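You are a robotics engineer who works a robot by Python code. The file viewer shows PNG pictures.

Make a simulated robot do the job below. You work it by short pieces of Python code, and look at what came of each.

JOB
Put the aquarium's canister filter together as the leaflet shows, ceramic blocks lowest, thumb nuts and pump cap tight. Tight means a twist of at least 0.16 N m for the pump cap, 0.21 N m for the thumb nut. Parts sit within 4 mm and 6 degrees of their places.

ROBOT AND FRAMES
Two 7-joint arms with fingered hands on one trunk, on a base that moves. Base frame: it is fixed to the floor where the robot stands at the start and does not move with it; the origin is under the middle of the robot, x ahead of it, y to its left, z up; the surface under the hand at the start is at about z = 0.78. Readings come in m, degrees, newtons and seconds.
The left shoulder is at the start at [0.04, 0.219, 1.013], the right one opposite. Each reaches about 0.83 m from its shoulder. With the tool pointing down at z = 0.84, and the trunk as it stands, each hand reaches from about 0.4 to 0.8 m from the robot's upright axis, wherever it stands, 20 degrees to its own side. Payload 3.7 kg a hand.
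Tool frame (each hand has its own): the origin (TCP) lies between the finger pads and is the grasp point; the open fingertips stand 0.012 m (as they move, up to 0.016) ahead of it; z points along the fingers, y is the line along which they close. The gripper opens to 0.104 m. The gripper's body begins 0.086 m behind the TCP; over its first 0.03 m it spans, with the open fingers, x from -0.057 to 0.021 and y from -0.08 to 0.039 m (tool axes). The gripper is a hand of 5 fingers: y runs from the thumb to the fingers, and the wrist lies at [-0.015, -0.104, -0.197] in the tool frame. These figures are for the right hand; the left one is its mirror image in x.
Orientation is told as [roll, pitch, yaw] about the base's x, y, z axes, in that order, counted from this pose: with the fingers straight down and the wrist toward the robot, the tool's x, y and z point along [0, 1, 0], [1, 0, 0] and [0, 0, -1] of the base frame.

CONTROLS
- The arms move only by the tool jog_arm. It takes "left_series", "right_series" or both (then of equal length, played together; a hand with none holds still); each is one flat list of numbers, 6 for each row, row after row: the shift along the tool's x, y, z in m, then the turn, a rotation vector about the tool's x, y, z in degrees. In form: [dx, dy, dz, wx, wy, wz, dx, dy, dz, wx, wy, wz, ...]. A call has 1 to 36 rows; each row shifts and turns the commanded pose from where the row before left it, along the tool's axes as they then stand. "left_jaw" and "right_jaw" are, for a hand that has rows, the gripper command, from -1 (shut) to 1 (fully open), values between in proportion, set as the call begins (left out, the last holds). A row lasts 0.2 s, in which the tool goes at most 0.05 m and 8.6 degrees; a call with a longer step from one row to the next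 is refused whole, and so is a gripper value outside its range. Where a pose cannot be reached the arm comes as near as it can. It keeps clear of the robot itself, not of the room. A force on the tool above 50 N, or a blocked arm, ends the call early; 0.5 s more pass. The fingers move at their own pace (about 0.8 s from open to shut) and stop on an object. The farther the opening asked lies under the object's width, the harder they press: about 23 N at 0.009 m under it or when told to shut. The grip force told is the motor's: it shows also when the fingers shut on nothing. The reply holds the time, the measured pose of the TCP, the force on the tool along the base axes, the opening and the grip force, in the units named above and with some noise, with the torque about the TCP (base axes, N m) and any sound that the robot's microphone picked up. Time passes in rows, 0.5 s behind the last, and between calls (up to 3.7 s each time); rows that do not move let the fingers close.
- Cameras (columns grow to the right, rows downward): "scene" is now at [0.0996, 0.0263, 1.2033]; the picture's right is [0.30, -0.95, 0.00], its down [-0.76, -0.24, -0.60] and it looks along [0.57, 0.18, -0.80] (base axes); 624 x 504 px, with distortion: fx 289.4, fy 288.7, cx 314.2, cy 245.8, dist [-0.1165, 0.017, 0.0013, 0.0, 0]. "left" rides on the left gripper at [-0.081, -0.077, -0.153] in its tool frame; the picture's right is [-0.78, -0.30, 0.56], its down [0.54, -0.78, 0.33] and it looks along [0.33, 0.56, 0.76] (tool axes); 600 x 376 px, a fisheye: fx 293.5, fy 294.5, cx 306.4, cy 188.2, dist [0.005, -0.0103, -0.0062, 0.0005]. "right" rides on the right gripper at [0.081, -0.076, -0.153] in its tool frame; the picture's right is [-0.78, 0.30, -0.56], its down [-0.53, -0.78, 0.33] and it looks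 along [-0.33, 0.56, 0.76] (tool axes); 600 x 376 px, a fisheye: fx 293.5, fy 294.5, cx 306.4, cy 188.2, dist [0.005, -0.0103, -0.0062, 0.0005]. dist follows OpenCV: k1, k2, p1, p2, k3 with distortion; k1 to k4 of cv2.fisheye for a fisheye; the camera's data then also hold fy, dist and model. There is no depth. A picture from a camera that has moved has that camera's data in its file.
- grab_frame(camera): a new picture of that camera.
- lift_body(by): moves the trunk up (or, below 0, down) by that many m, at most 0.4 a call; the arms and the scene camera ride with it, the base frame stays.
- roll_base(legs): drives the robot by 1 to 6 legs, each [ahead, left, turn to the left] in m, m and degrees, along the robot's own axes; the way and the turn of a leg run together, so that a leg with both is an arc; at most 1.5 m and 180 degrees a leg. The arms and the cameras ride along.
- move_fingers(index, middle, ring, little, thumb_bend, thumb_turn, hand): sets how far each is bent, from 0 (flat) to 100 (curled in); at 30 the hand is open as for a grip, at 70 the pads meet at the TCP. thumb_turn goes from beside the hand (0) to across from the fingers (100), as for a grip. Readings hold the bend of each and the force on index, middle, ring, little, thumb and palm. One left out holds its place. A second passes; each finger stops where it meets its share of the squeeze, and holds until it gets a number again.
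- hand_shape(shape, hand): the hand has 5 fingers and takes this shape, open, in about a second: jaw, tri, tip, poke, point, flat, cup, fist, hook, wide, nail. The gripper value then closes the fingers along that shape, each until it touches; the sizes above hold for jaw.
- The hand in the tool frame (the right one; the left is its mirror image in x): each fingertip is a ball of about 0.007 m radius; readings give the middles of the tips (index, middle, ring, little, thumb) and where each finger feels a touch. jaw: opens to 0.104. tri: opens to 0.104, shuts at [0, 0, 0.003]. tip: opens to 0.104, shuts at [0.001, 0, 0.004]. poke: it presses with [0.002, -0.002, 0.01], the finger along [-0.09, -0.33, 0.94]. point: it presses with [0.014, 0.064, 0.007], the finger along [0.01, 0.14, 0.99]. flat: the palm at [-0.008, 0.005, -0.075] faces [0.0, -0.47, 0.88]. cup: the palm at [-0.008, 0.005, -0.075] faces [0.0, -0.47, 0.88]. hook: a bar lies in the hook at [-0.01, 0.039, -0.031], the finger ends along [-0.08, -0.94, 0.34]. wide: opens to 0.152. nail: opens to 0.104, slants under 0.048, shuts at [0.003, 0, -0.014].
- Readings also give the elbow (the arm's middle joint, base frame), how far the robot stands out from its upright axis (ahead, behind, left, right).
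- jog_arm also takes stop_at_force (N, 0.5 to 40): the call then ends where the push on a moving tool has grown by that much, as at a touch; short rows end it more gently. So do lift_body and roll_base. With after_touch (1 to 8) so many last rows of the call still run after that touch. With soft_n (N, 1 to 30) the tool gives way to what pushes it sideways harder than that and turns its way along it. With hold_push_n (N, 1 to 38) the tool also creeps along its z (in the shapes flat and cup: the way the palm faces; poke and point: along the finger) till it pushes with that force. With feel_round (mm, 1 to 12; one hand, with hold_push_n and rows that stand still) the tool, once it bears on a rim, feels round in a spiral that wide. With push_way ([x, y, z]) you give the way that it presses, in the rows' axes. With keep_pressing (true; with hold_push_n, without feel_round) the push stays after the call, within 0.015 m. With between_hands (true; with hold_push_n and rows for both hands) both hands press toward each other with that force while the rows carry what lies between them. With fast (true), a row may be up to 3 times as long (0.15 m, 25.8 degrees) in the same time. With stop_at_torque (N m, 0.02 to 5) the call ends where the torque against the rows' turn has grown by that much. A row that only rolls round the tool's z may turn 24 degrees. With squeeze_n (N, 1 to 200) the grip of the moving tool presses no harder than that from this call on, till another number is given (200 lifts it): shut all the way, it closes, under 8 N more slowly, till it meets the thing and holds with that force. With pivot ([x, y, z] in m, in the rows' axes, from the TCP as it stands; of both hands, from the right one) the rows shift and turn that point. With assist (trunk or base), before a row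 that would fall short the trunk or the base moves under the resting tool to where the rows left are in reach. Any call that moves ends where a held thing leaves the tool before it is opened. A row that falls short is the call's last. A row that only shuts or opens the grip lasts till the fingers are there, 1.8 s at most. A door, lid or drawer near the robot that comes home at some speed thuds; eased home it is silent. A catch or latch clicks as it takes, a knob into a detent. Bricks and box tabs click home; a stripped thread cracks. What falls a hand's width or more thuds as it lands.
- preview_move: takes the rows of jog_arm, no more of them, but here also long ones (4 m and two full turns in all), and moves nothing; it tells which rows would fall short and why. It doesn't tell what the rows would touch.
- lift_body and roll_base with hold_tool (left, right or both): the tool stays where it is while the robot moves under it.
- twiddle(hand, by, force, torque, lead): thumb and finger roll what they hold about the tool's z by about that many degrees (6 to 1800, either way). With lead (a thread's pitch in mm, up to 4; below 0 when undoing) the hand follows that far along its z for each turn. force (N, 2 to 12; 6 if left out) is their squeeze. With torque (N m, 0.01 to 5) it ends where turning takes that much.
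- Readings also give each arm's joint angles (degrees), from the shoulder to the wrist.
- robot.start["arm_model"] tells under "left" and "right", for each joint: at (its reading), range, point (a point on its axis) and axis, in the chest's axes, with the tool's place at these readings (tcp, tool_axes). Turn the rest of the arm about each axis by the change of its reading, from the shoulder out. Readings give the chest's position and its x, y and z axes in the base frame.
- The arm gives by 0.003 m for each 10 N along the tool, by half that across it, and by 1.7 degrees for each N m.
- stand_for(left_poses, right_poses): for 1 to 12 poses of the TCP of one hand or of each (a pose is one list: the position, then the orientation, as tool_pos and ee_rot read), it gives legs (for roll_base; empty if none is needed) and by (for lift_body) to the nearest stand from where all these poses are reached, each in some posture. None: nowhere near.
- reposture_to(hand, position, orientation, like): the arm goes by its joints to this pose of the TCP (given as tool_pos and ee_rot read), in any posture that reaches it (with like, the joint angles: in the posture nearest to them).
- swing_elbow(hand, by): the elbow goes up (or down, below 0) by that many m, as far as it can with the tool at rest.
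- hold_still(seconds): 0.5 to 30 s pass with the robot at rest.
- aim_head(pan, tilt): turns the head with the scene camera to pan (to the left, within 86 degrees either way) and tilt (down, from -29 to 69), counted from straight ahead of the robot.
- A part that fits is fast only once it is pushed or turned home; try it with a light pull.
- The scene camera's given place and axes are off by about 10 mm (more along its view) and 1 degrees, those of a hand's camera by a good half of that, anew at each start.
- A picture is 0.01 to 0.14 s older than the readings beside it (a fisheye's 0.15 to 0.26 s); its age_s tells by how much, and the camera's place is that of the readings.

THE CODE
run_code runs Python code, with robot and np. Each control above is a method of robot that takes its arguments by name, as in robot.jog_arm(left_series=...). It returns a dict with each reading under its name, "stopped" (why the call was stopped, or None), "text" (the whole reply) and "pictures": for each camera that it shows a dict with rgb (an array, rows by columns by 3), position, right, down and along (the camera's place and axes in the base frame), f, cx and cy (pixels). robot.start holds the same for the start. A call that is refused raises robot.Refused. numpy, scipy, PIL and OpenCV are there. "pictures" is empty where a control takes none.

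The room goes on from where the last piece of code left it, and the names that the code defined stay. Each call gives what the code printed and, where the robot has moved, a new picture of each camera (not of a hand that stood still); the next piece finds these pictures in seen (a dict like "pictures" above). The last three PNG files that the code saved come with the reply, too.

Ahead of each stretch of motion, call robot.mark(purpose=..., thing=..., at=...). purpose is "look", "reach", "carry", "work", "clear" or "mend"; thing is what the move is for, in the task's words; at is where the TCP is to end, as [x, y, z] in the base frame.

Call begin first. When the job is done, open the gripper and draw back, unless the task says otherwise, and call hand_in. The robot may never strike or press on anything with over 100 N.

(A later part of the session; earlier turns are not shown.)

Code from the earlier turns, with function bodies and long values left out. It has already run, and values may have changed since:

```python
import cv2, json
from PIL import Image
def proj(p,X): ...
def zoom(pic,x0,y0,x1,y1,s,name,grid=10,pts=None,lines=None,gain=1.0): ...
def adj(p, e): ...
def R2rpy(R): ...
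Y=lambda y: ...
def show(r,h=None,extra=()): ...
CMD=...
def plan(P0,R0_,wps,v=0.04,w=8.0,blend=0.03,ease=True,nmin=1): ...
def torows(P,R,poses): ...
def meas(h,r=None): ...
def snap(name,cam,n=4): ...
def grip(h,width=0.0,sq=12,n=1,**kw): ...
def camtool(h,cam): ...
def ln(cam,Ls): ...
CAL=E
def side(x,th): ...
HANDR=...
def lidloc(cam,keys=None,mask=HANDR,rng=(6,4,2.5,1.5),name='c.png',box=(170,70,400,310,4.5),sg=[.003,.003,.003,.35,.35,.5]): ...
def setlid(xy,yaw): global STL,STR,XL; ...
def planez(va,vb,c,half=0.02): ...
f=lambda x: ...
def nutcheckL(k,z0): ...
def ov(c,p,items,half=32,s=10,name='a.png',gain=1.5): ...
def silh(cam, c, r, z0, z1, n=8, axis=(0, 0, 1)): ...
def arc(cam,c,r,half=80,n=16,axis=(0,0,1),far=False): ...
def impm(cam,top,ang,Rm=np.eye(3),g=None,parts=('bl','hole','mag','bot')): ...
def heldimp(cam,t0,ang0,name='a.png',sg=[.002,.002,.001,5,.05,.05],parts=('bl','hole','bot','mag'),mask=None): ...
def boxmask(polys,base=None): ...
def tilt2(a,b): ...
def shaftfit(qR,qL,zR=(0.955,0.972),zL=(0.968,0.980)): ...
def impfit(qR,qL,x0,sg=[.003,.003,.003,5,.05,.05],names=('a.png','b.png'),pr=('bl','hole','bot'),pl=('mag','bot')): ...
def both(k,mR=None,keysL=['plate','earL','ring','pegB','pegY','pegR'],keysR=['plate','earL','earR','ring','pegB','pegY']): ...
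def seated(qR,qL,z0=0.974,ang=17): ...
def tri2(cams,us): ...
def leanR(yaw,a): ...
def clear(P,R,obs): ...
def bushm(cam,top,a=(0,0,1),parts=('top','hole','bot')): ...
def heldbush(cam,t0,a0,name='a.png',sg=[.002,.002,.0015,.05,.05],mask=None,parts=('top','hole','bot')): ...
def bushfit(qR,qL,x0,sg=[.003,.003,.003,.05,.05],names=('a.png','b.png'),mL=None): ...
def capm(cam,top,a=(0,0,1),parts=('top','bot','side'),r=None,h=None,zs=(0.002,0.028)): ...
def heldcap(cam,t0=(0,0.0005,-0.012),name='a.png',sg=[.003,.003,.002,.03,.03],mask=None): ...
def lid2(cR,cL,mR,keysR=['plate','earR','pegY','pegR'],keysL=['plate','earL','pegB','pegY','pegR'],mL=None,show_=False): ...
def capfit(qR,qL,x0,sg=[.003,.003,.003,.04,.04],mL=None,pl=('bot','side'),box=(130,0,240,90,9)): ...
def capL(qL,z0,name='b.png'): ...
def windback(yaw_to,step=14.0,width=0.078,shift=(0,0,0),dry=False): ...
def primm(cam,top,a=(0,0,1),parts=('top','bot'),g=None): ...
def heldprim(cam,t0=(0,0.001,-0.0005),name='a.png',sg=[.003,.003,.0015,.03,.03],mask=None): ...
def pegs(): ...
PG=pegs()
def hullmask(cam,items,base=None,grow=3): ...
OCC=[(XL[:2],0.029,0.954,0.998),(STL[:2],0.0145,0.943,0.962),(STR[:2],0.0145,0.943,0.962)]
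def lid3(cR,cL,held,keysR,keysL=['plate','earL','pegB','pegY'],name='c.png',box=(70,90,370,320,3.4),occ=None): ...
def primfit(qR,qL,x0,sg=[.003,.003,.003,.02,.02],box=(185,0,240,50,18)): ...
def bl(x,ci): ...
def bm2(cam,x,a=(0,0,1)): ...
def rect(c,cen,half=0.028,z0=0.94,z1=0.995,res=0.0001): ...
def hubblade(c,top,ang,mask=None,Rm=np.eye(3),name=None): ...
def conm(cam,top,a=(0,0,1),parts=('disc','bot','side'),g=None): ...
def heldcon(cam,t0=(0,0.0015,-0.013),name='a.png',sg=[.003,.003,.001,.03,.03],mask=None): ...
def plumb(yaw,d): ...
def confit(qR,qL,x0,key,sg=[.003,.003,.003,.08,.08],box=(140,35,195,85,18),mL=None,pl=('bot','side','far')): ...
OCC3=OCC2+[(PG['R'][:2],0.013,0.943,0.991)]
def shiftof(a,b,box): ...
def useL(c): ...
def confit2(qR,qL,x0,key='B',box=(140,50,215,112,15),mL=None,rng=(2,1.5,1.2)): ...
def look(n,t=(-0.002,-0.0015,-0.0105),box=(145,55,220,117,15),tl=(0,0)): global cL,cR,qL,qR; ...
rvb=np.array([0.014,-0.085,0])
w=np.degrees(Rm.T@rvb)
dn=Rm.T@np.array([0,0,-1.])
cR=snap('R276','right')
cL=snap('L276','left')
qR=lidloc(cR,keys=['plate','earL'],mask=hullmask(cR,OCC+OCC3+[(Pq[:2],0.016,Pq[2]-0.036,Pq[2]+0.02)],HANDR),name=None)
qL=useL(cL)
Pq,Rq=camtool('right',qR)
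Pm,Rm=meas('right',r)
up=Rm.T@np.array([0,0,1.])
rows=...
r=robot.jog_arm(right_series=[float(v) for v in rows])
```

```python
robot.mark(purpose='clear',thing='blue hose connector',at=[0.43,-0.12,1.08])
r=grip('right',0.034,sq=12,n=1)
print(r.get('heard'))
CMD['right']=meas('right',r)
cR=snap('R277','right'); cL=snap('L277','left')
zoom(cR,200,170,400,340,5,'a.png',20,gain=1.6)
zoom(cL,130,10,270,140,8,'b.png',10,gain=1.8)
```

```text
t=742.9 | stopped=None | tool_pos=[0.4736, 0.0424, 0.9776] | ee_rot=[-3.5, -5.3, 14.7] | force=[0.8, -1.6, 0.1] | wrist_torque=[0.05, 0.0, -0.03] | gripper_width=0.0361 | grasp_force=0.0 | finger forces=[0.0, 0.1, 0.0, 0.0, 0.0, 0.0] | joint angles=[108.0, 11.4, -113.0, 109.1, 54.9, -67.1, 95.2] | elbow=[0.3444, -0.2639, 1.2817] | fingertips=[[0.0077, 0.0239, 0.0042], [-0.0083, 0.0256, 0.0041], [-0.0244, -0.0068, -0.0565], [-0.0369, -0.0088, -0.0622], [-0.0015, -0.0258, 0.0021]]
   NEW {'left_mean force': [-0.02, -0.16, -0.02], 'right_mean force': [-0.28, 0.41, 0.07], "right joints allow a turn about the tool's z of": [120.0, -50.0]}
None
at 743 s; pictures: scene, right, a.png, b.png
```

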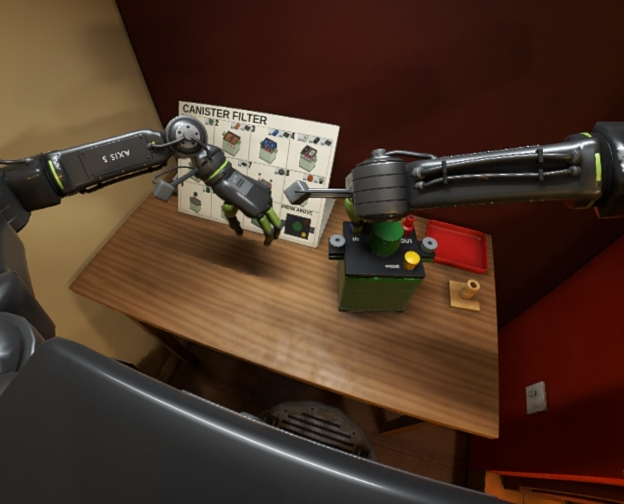

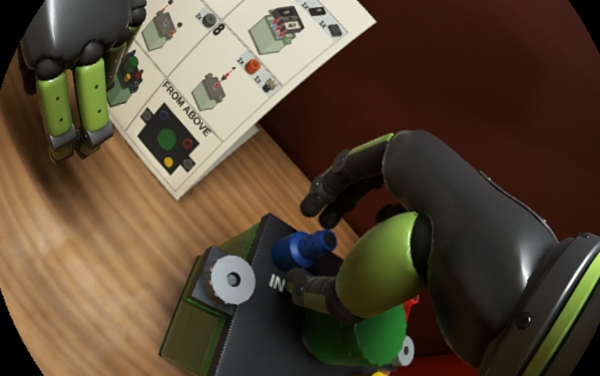

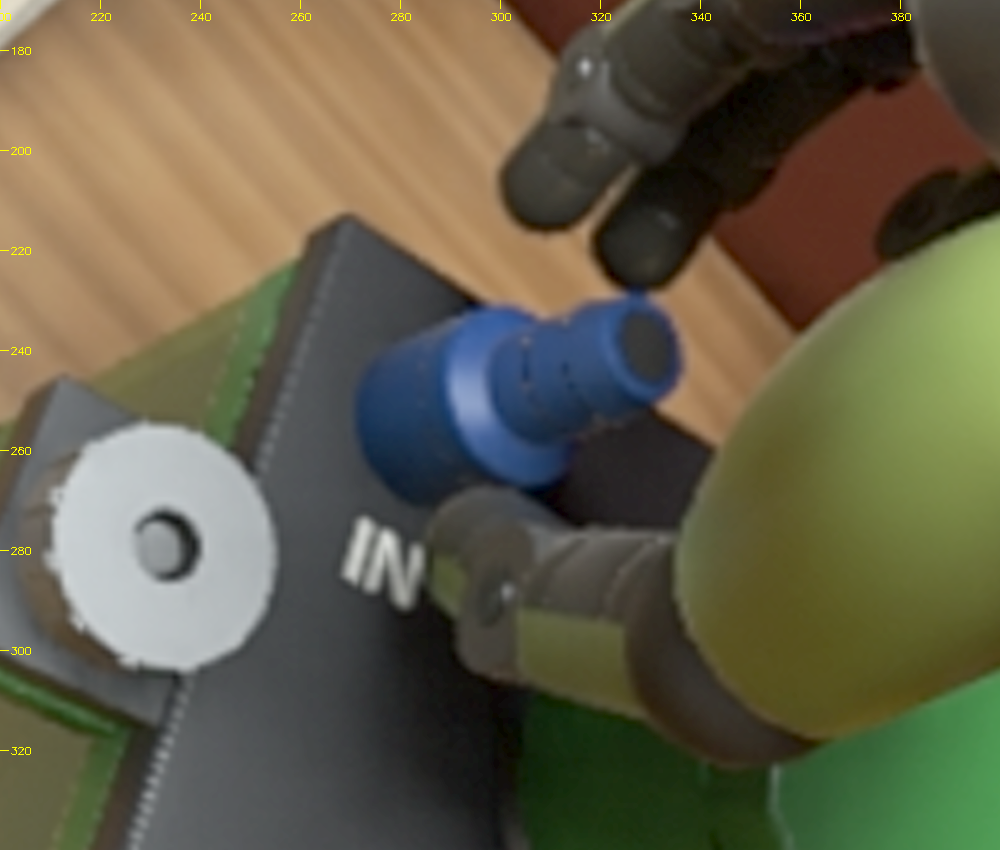

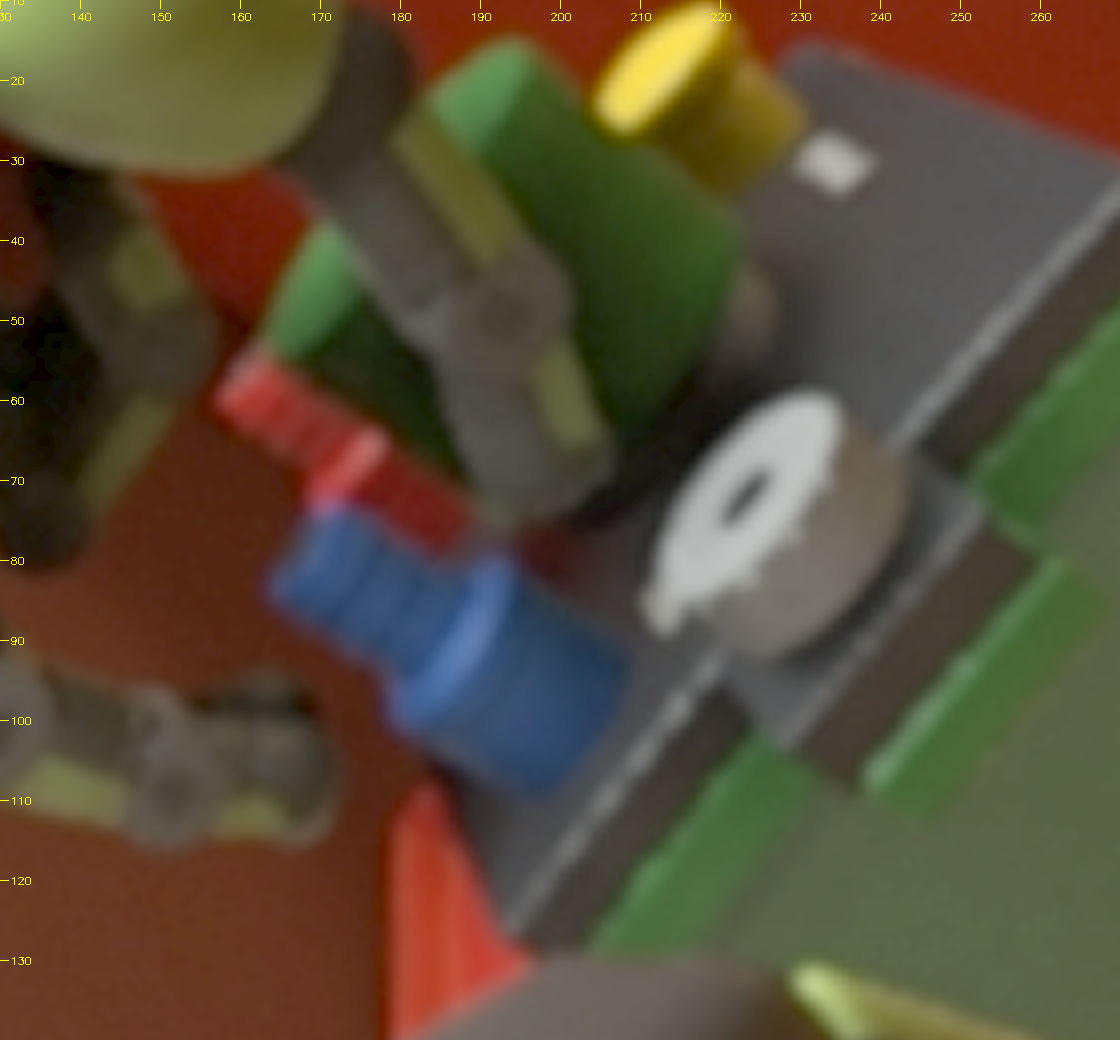

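```python
Pq,_=camtool('right',cR)
qR=lidloc(cR,keys=['plate','earL'],mask=hullmask(cR,OCC+OCC3+[(Pq[:2],0.016,Pq[2]-0.036,Pq[2]+0.02)],HANDR),name=None)
qL=useL(cL)
x=confit2(qR,qL,[0.4742,0.0415,0.991,0,0],mL=None,box=(150,45,225,122,13),rng=(2,1.2,1.0))
top=np.r_[PG['R'][:2],0.9900]; topB=np.r_[PG['B'][:2],0.9900]
zoom(qL,150,45,225,122,13,'c.png',10,gain=1.8,lines=ln(qL,conm(qL,top,parts=('bot','side','far')))+ln(qL,conm(qL,topB,parts=('bot','side','far'))))
P,R=CMD['right']
wps=[(P+[0,0,0.02],R),(P+[-0.002,0,0.075],Y(18)),(np.array([0.41,-0.20,1.08]),Y(50))]
poses=plan(P,R,wps,0.04,8.0,0.03,True,1)
print(np.array([p for p,_ in poses]).round(3))
print(robot.preview_move(right_series=torows(P,R,poses))['text'][:300])
```

```text
fit [ 0.4532 -0.018   0.9433  0.136   0.4545 16.2858] n 28 med 0.14 sd [0.0004 0.0003 0.0008 0.3475 0.324  0.1617]
shift [ 0.44 -0.35] 0.956
fit [ 0.4737  0.0413  0.9916  0.0143 -0.0047  0.0063  0.0077] n 98 med 0.32 sd [0.0002 0.0001 0.0002 0.0032 0.0044 0.0001 0.0002]
top [0.4737 0.0413 0.9916] bottom [0.474  0.042  0.9461] axis [-0.005 -0.014  1.   ] need [ 0.0007 -0.0015  0.01  ]
top in tool [-0.0029  0.0019 -0.0134] bottom in tool [ 0.0007 -0.0023  0.0318]
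[[ 0.474  0.042  0.994]
 [ 0.473  0.042  1.026]
 [ 0.467  0.024  1.054]
 [ 0.458 -0.011  1.059]
 [ 0.449 -0.047  1.063]
 [ 0.44  -0.083  1.067]
 [ 0.431 -0.118  1.071]
 [ 0.422 -0.154  1.075]
 [ 0.414 -0.184  1.078]
 [ 0.41  -0.2    1.08 ]]
every row is in reach
right fingertips at the last pose, as now bent (base frame): [[0.419, -0.177, 1.077], [0.432, -0.186, 1.077], [0.424, -0.222, 1.137], [0.432, -0.231, 1.143], [0.394, -0.221, 1.079]]
at 743 s; pictures: scene, a.png, b.png, c.png
```

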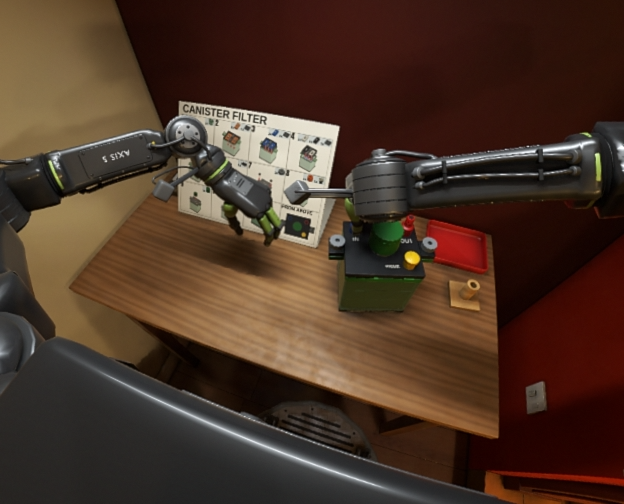

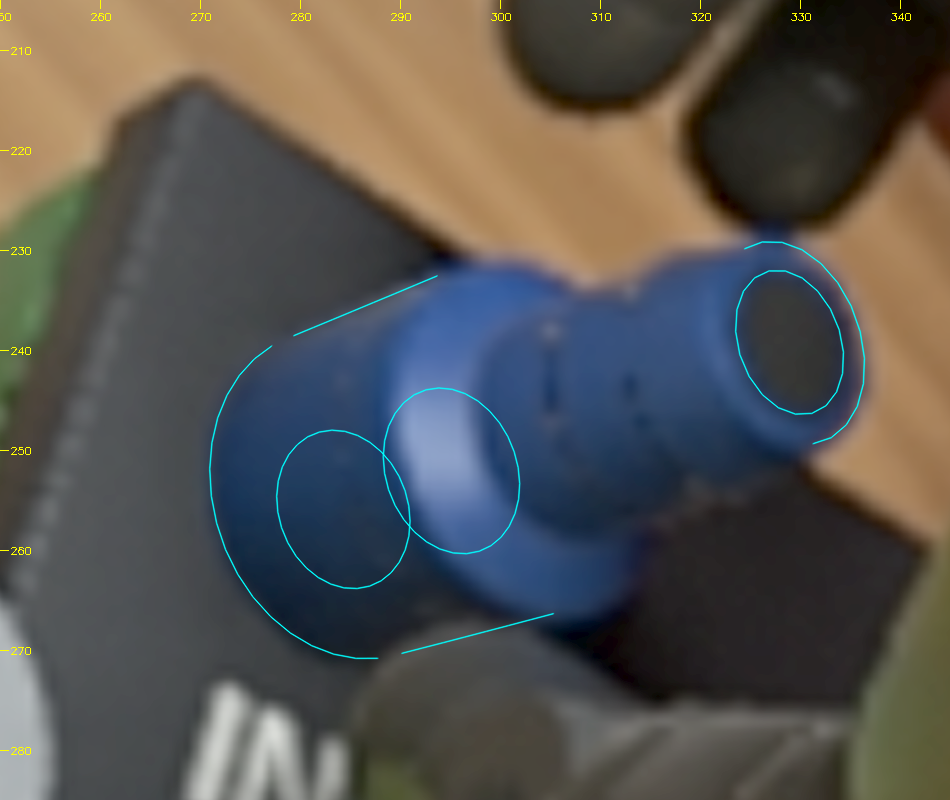

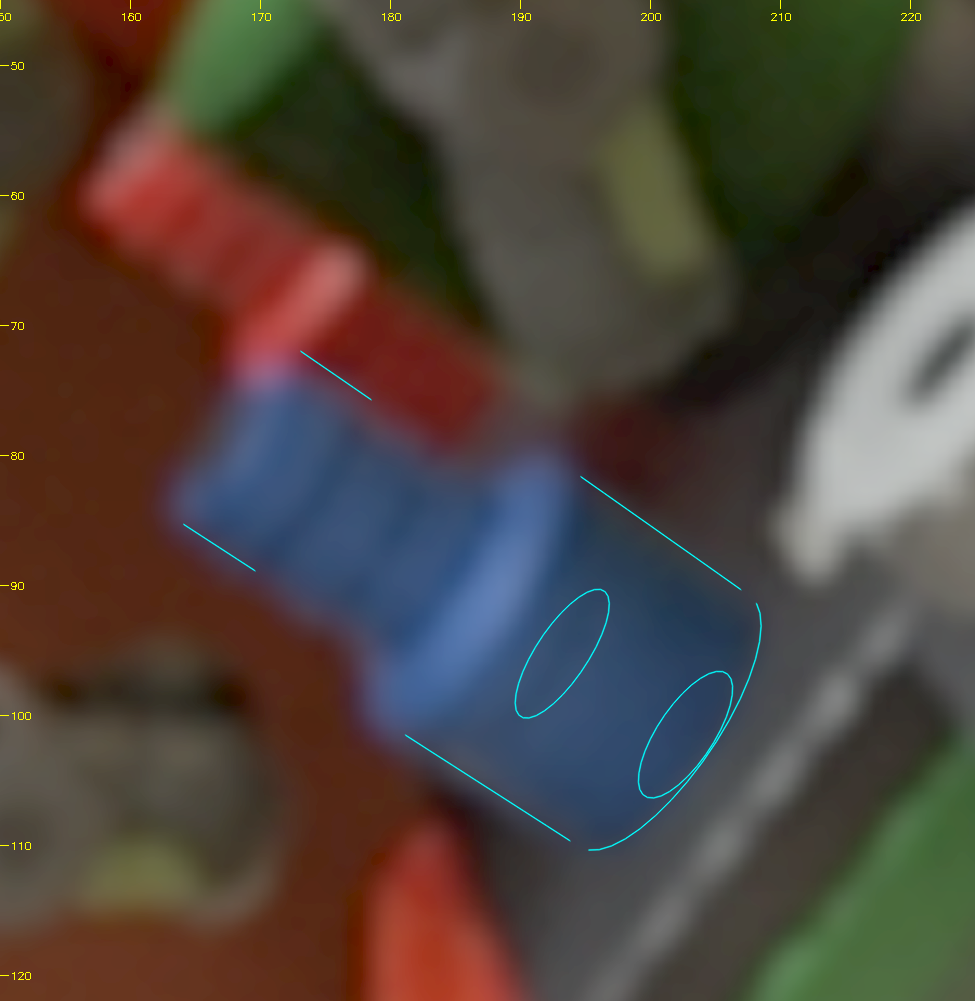

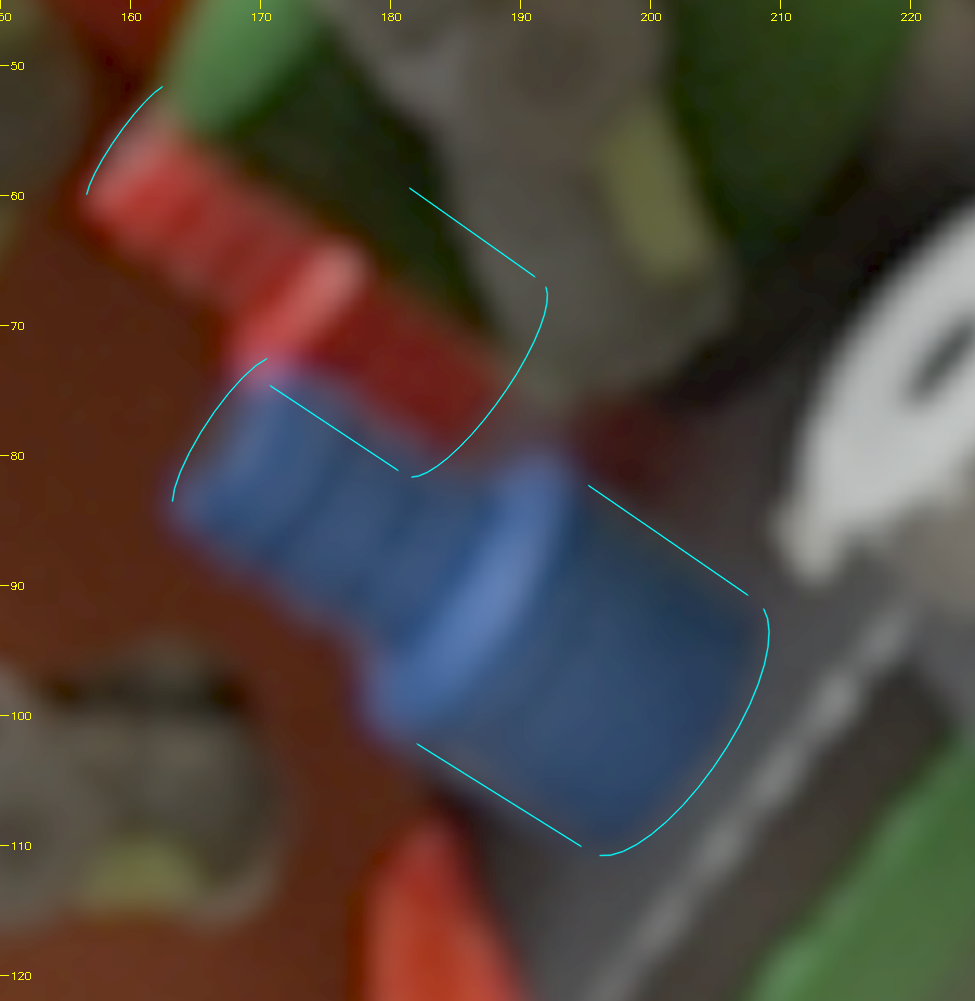

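```python
robot.mark(purpose='clear',thing='canister filter',at=[0.41,-0.20,1.08])
PL,RL=CMD['left']; n=len(poses)
s=np.array([np.linalg.norm(poses[i][0]-(poses[i-1][0] if i else P)) for i in range(n)]); s=np.cumsum(s)/s.sum()
EL=np.array([0.38,0.27,1.00])
posesL=[(PL+(EL-PL)*u,RL) for u in s]
rowsR=torows(P,R,poses); rowsL=torows(PL,RL,posesL)
t=robot.preview_move(right_series=rowsR,left_series=rowsL)['text']; print(t[:200])
if t.startswith('every row'):
    r=robot.jog_arm(right_series=rowsR,left_series=rowsL,right_jaw=0.7,left_jaw=0.7); show(r,None,['heard'])
    CMD['right']=poses[-1]; CMD['left']=posesL[-1]
    cS=snap('S278','scene',8); cR=snap('R278','right'); cL=snap('L278','left')
    zoom(cS,270,190,500,330,5,'a.png',20,gain=1.5)
    zoom(cR,150,0,450,220,4,'b.png',20,gain=1.5)
    zoom(cL,130,0,380,220,4.5,'c.png',20,gain=1.6)
```

```text
every row is in reach
left fingertips at the last pose, as now bent (base frame): [[0.37, 0.239, 0.993], [0.388, 0.239, 0.993], [0.404, 0.278, 1.052], [0.415, 0.279, 1.059], [0.379, 0.304, 0.994]]
rig
t=745.4 | stopped=None | left_tool_pos=[0.3802, 0.2716, 0.9966] | left_ee_rot=[-0.2, -0.1, -90.1] | left_force=[-0.2, 0.5, 0.8] | left_wrist_torque=[-0.01, 0.02, 0.01] | left_gripper_width=0.0878 | left_grasp_force=0.1 | left_finger forces=[0.0, 0.0, 0.0, 0.0, 0.0, 0.0] | left_joint angles=[81.6, 75.2, -79.1, 109.2, -59.4, 73.2, 119.9] | left_elbow=[0.1368, 0.518, 1.1804] | right_tool_pos=[0.4069, -0.2023, 1.0813] | right_ee_rot=[0.0, 0.0, 50.4] | right_force=[1.2, 0.6, 0.5] | right_wrist_torque=[0.0, 0.0, 0.02] | right_gripper_width=0.0902 | right_grasp_force=0.2 | right_finger forces=[0.0, 0.1, 0.0, 0.0, 0.0, 0.0] | right_joint angles=[117.9, 69.7, -103.9, 122.2, 103.3, -58.3, 2.0] | right_elbow=[0.1571, -0.5068, 1.2464]
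   NEW {"left joints allow a turn about the tool's z of": [300.0, -40.0], "right joints allow a turn about the tool's z of": [180.0, -180.0]}
at 745 s; pictures: scene, right, left, a.png, b.png, c.png
```

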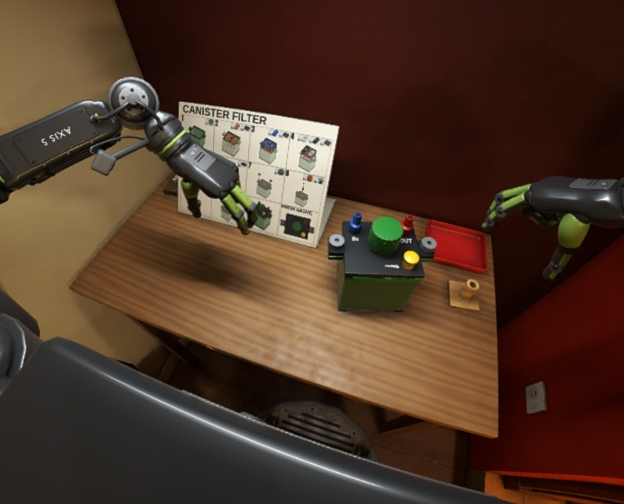

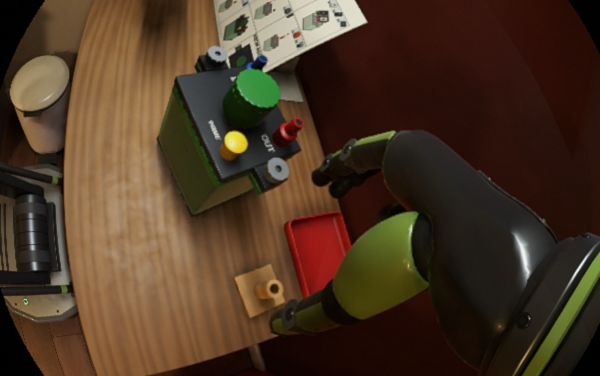

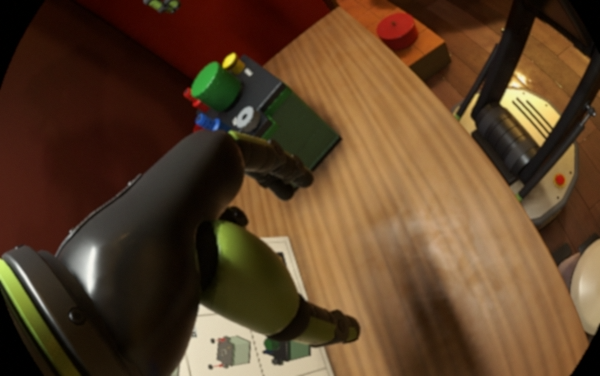

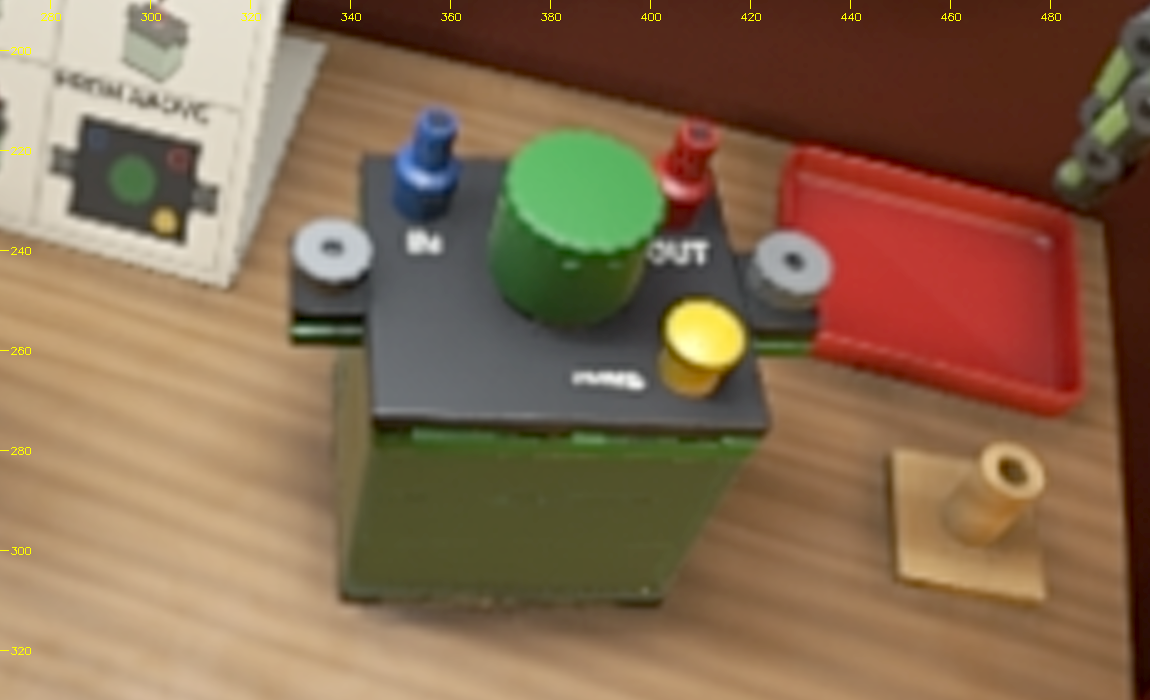

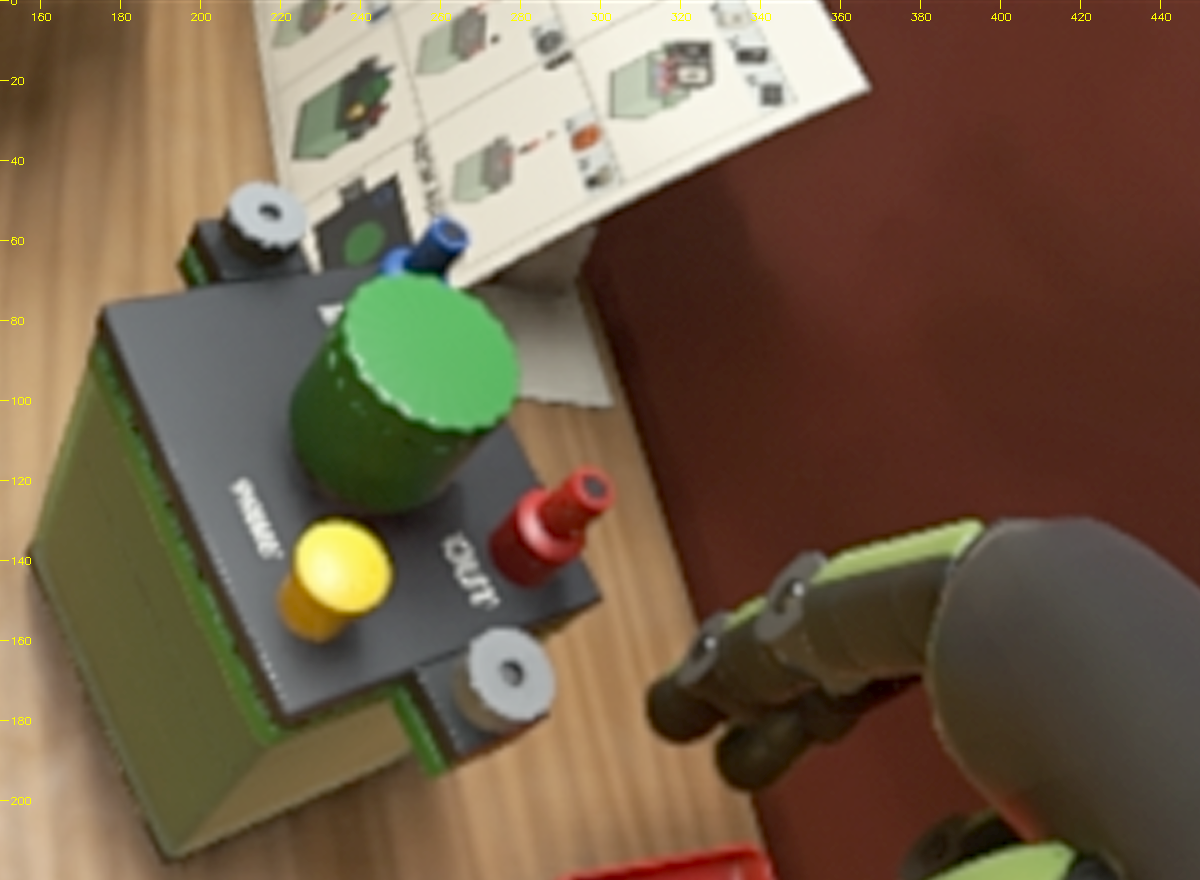

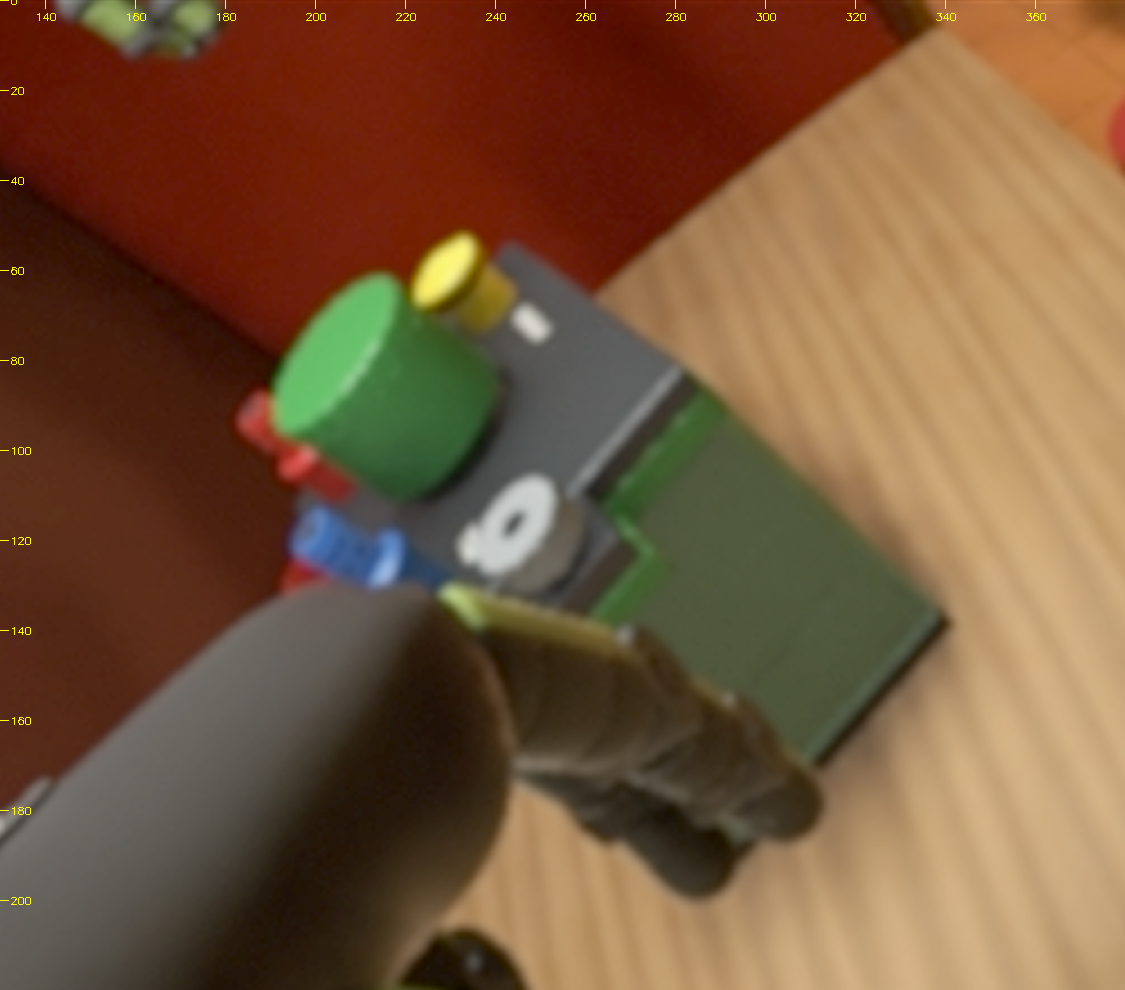

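```python
s0=robot.start['pictures']['scene']
def topview(cam,name):
    xs=np.arange(0.76,0.20,-0.001); ys=np.arange(0.66,-0.42,-0.001)
    X,Yy=np.meshgrid(xs,ys,indexing='ij'); Pw=np.c_[X.ravel(),Yy.ravel(),np.full(X.size,0.78)]
    u=proj(cam,Pw).reshape(*X.shape,2).astype(np.float32)
    im=cv2.remap(cam['rgb'],u[...,0],u[...,1],cv2.INTER_CUBIC); Image.fromarray(im).save(name)
try: c_=adj(s0,CAL['scene'])
except Exception as e: print(e); c_=s0
topview(c_,'a.png'); topview(cS,'b.png')
Image.fromarray(s0['rgb']).resize((1248,1008),Image.BICUBIC).save('c.png')
```

```text
at 745 s; pictures: a.png, b.png, c.png
```

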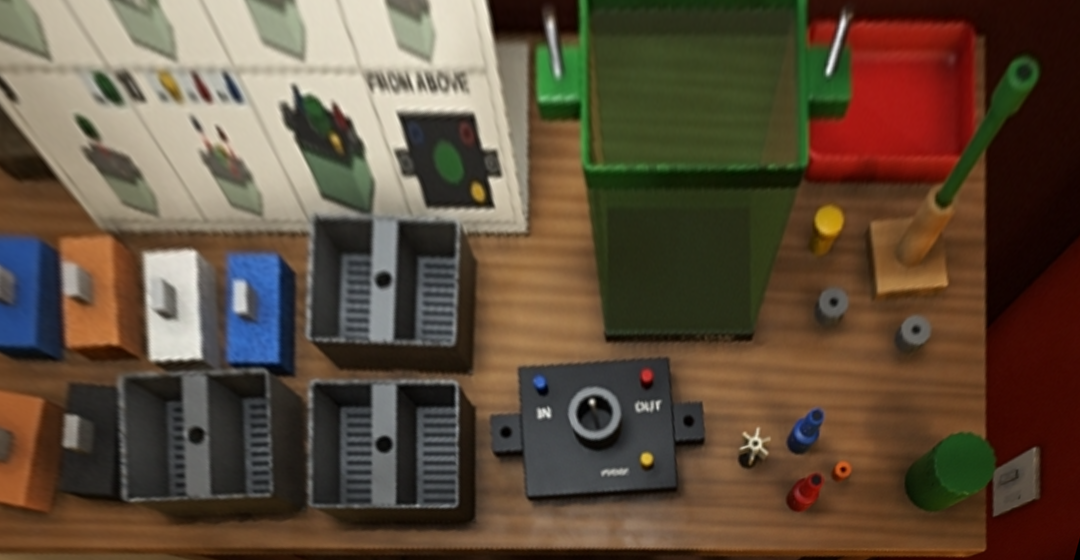

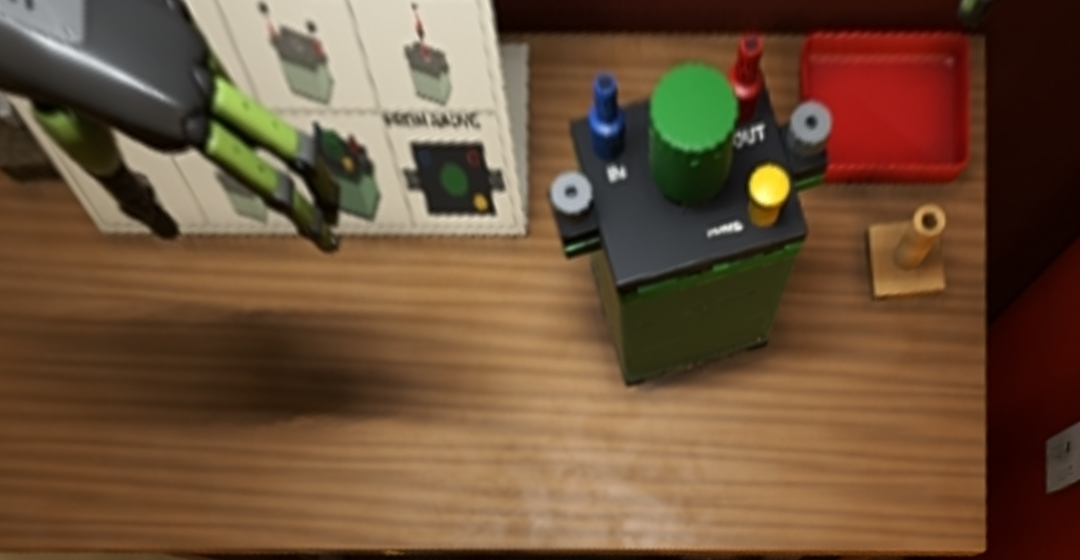

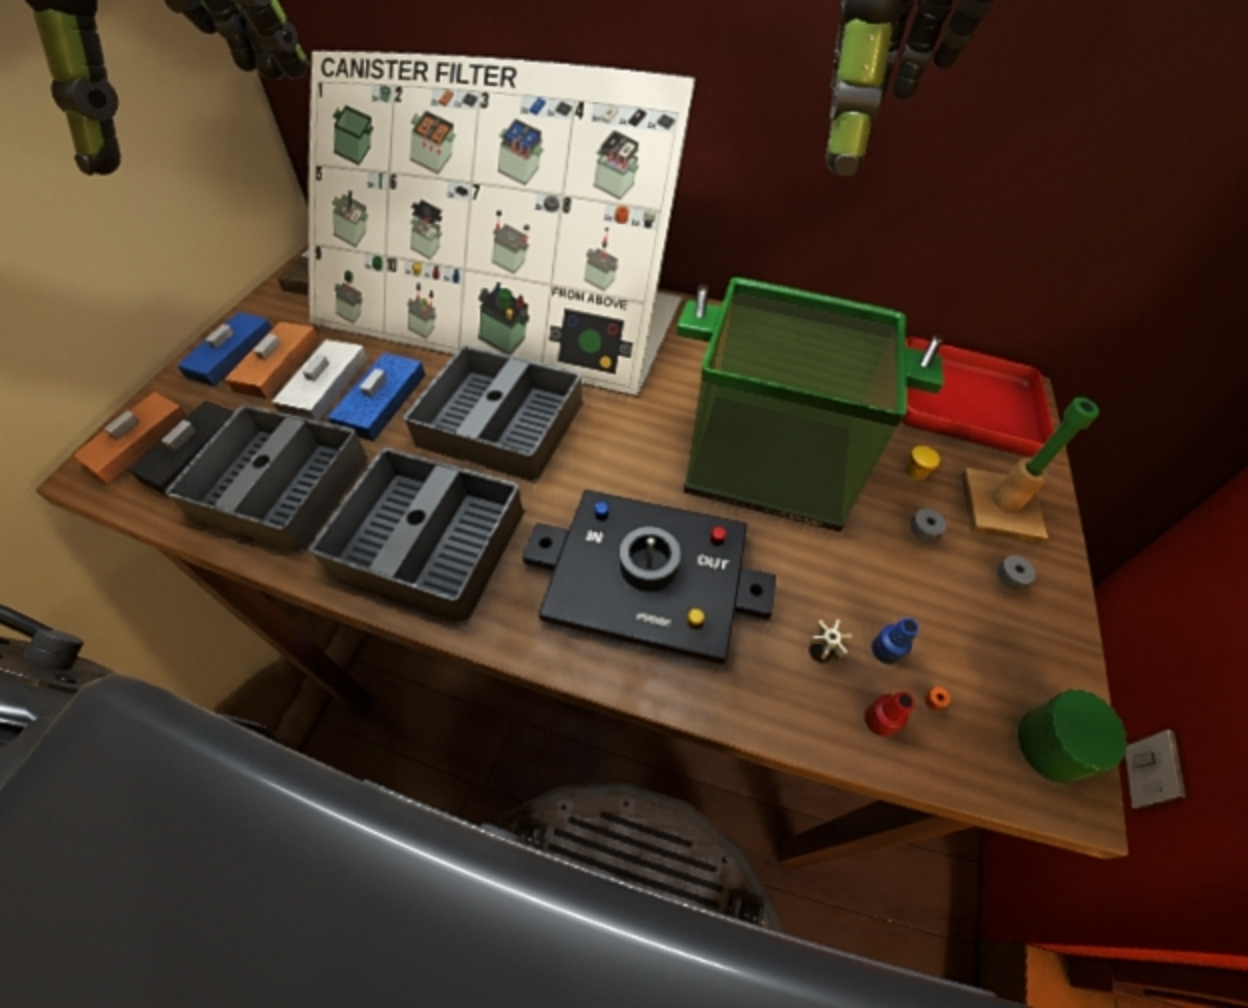

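Request:
hand_in()

```text
Handed in.
```

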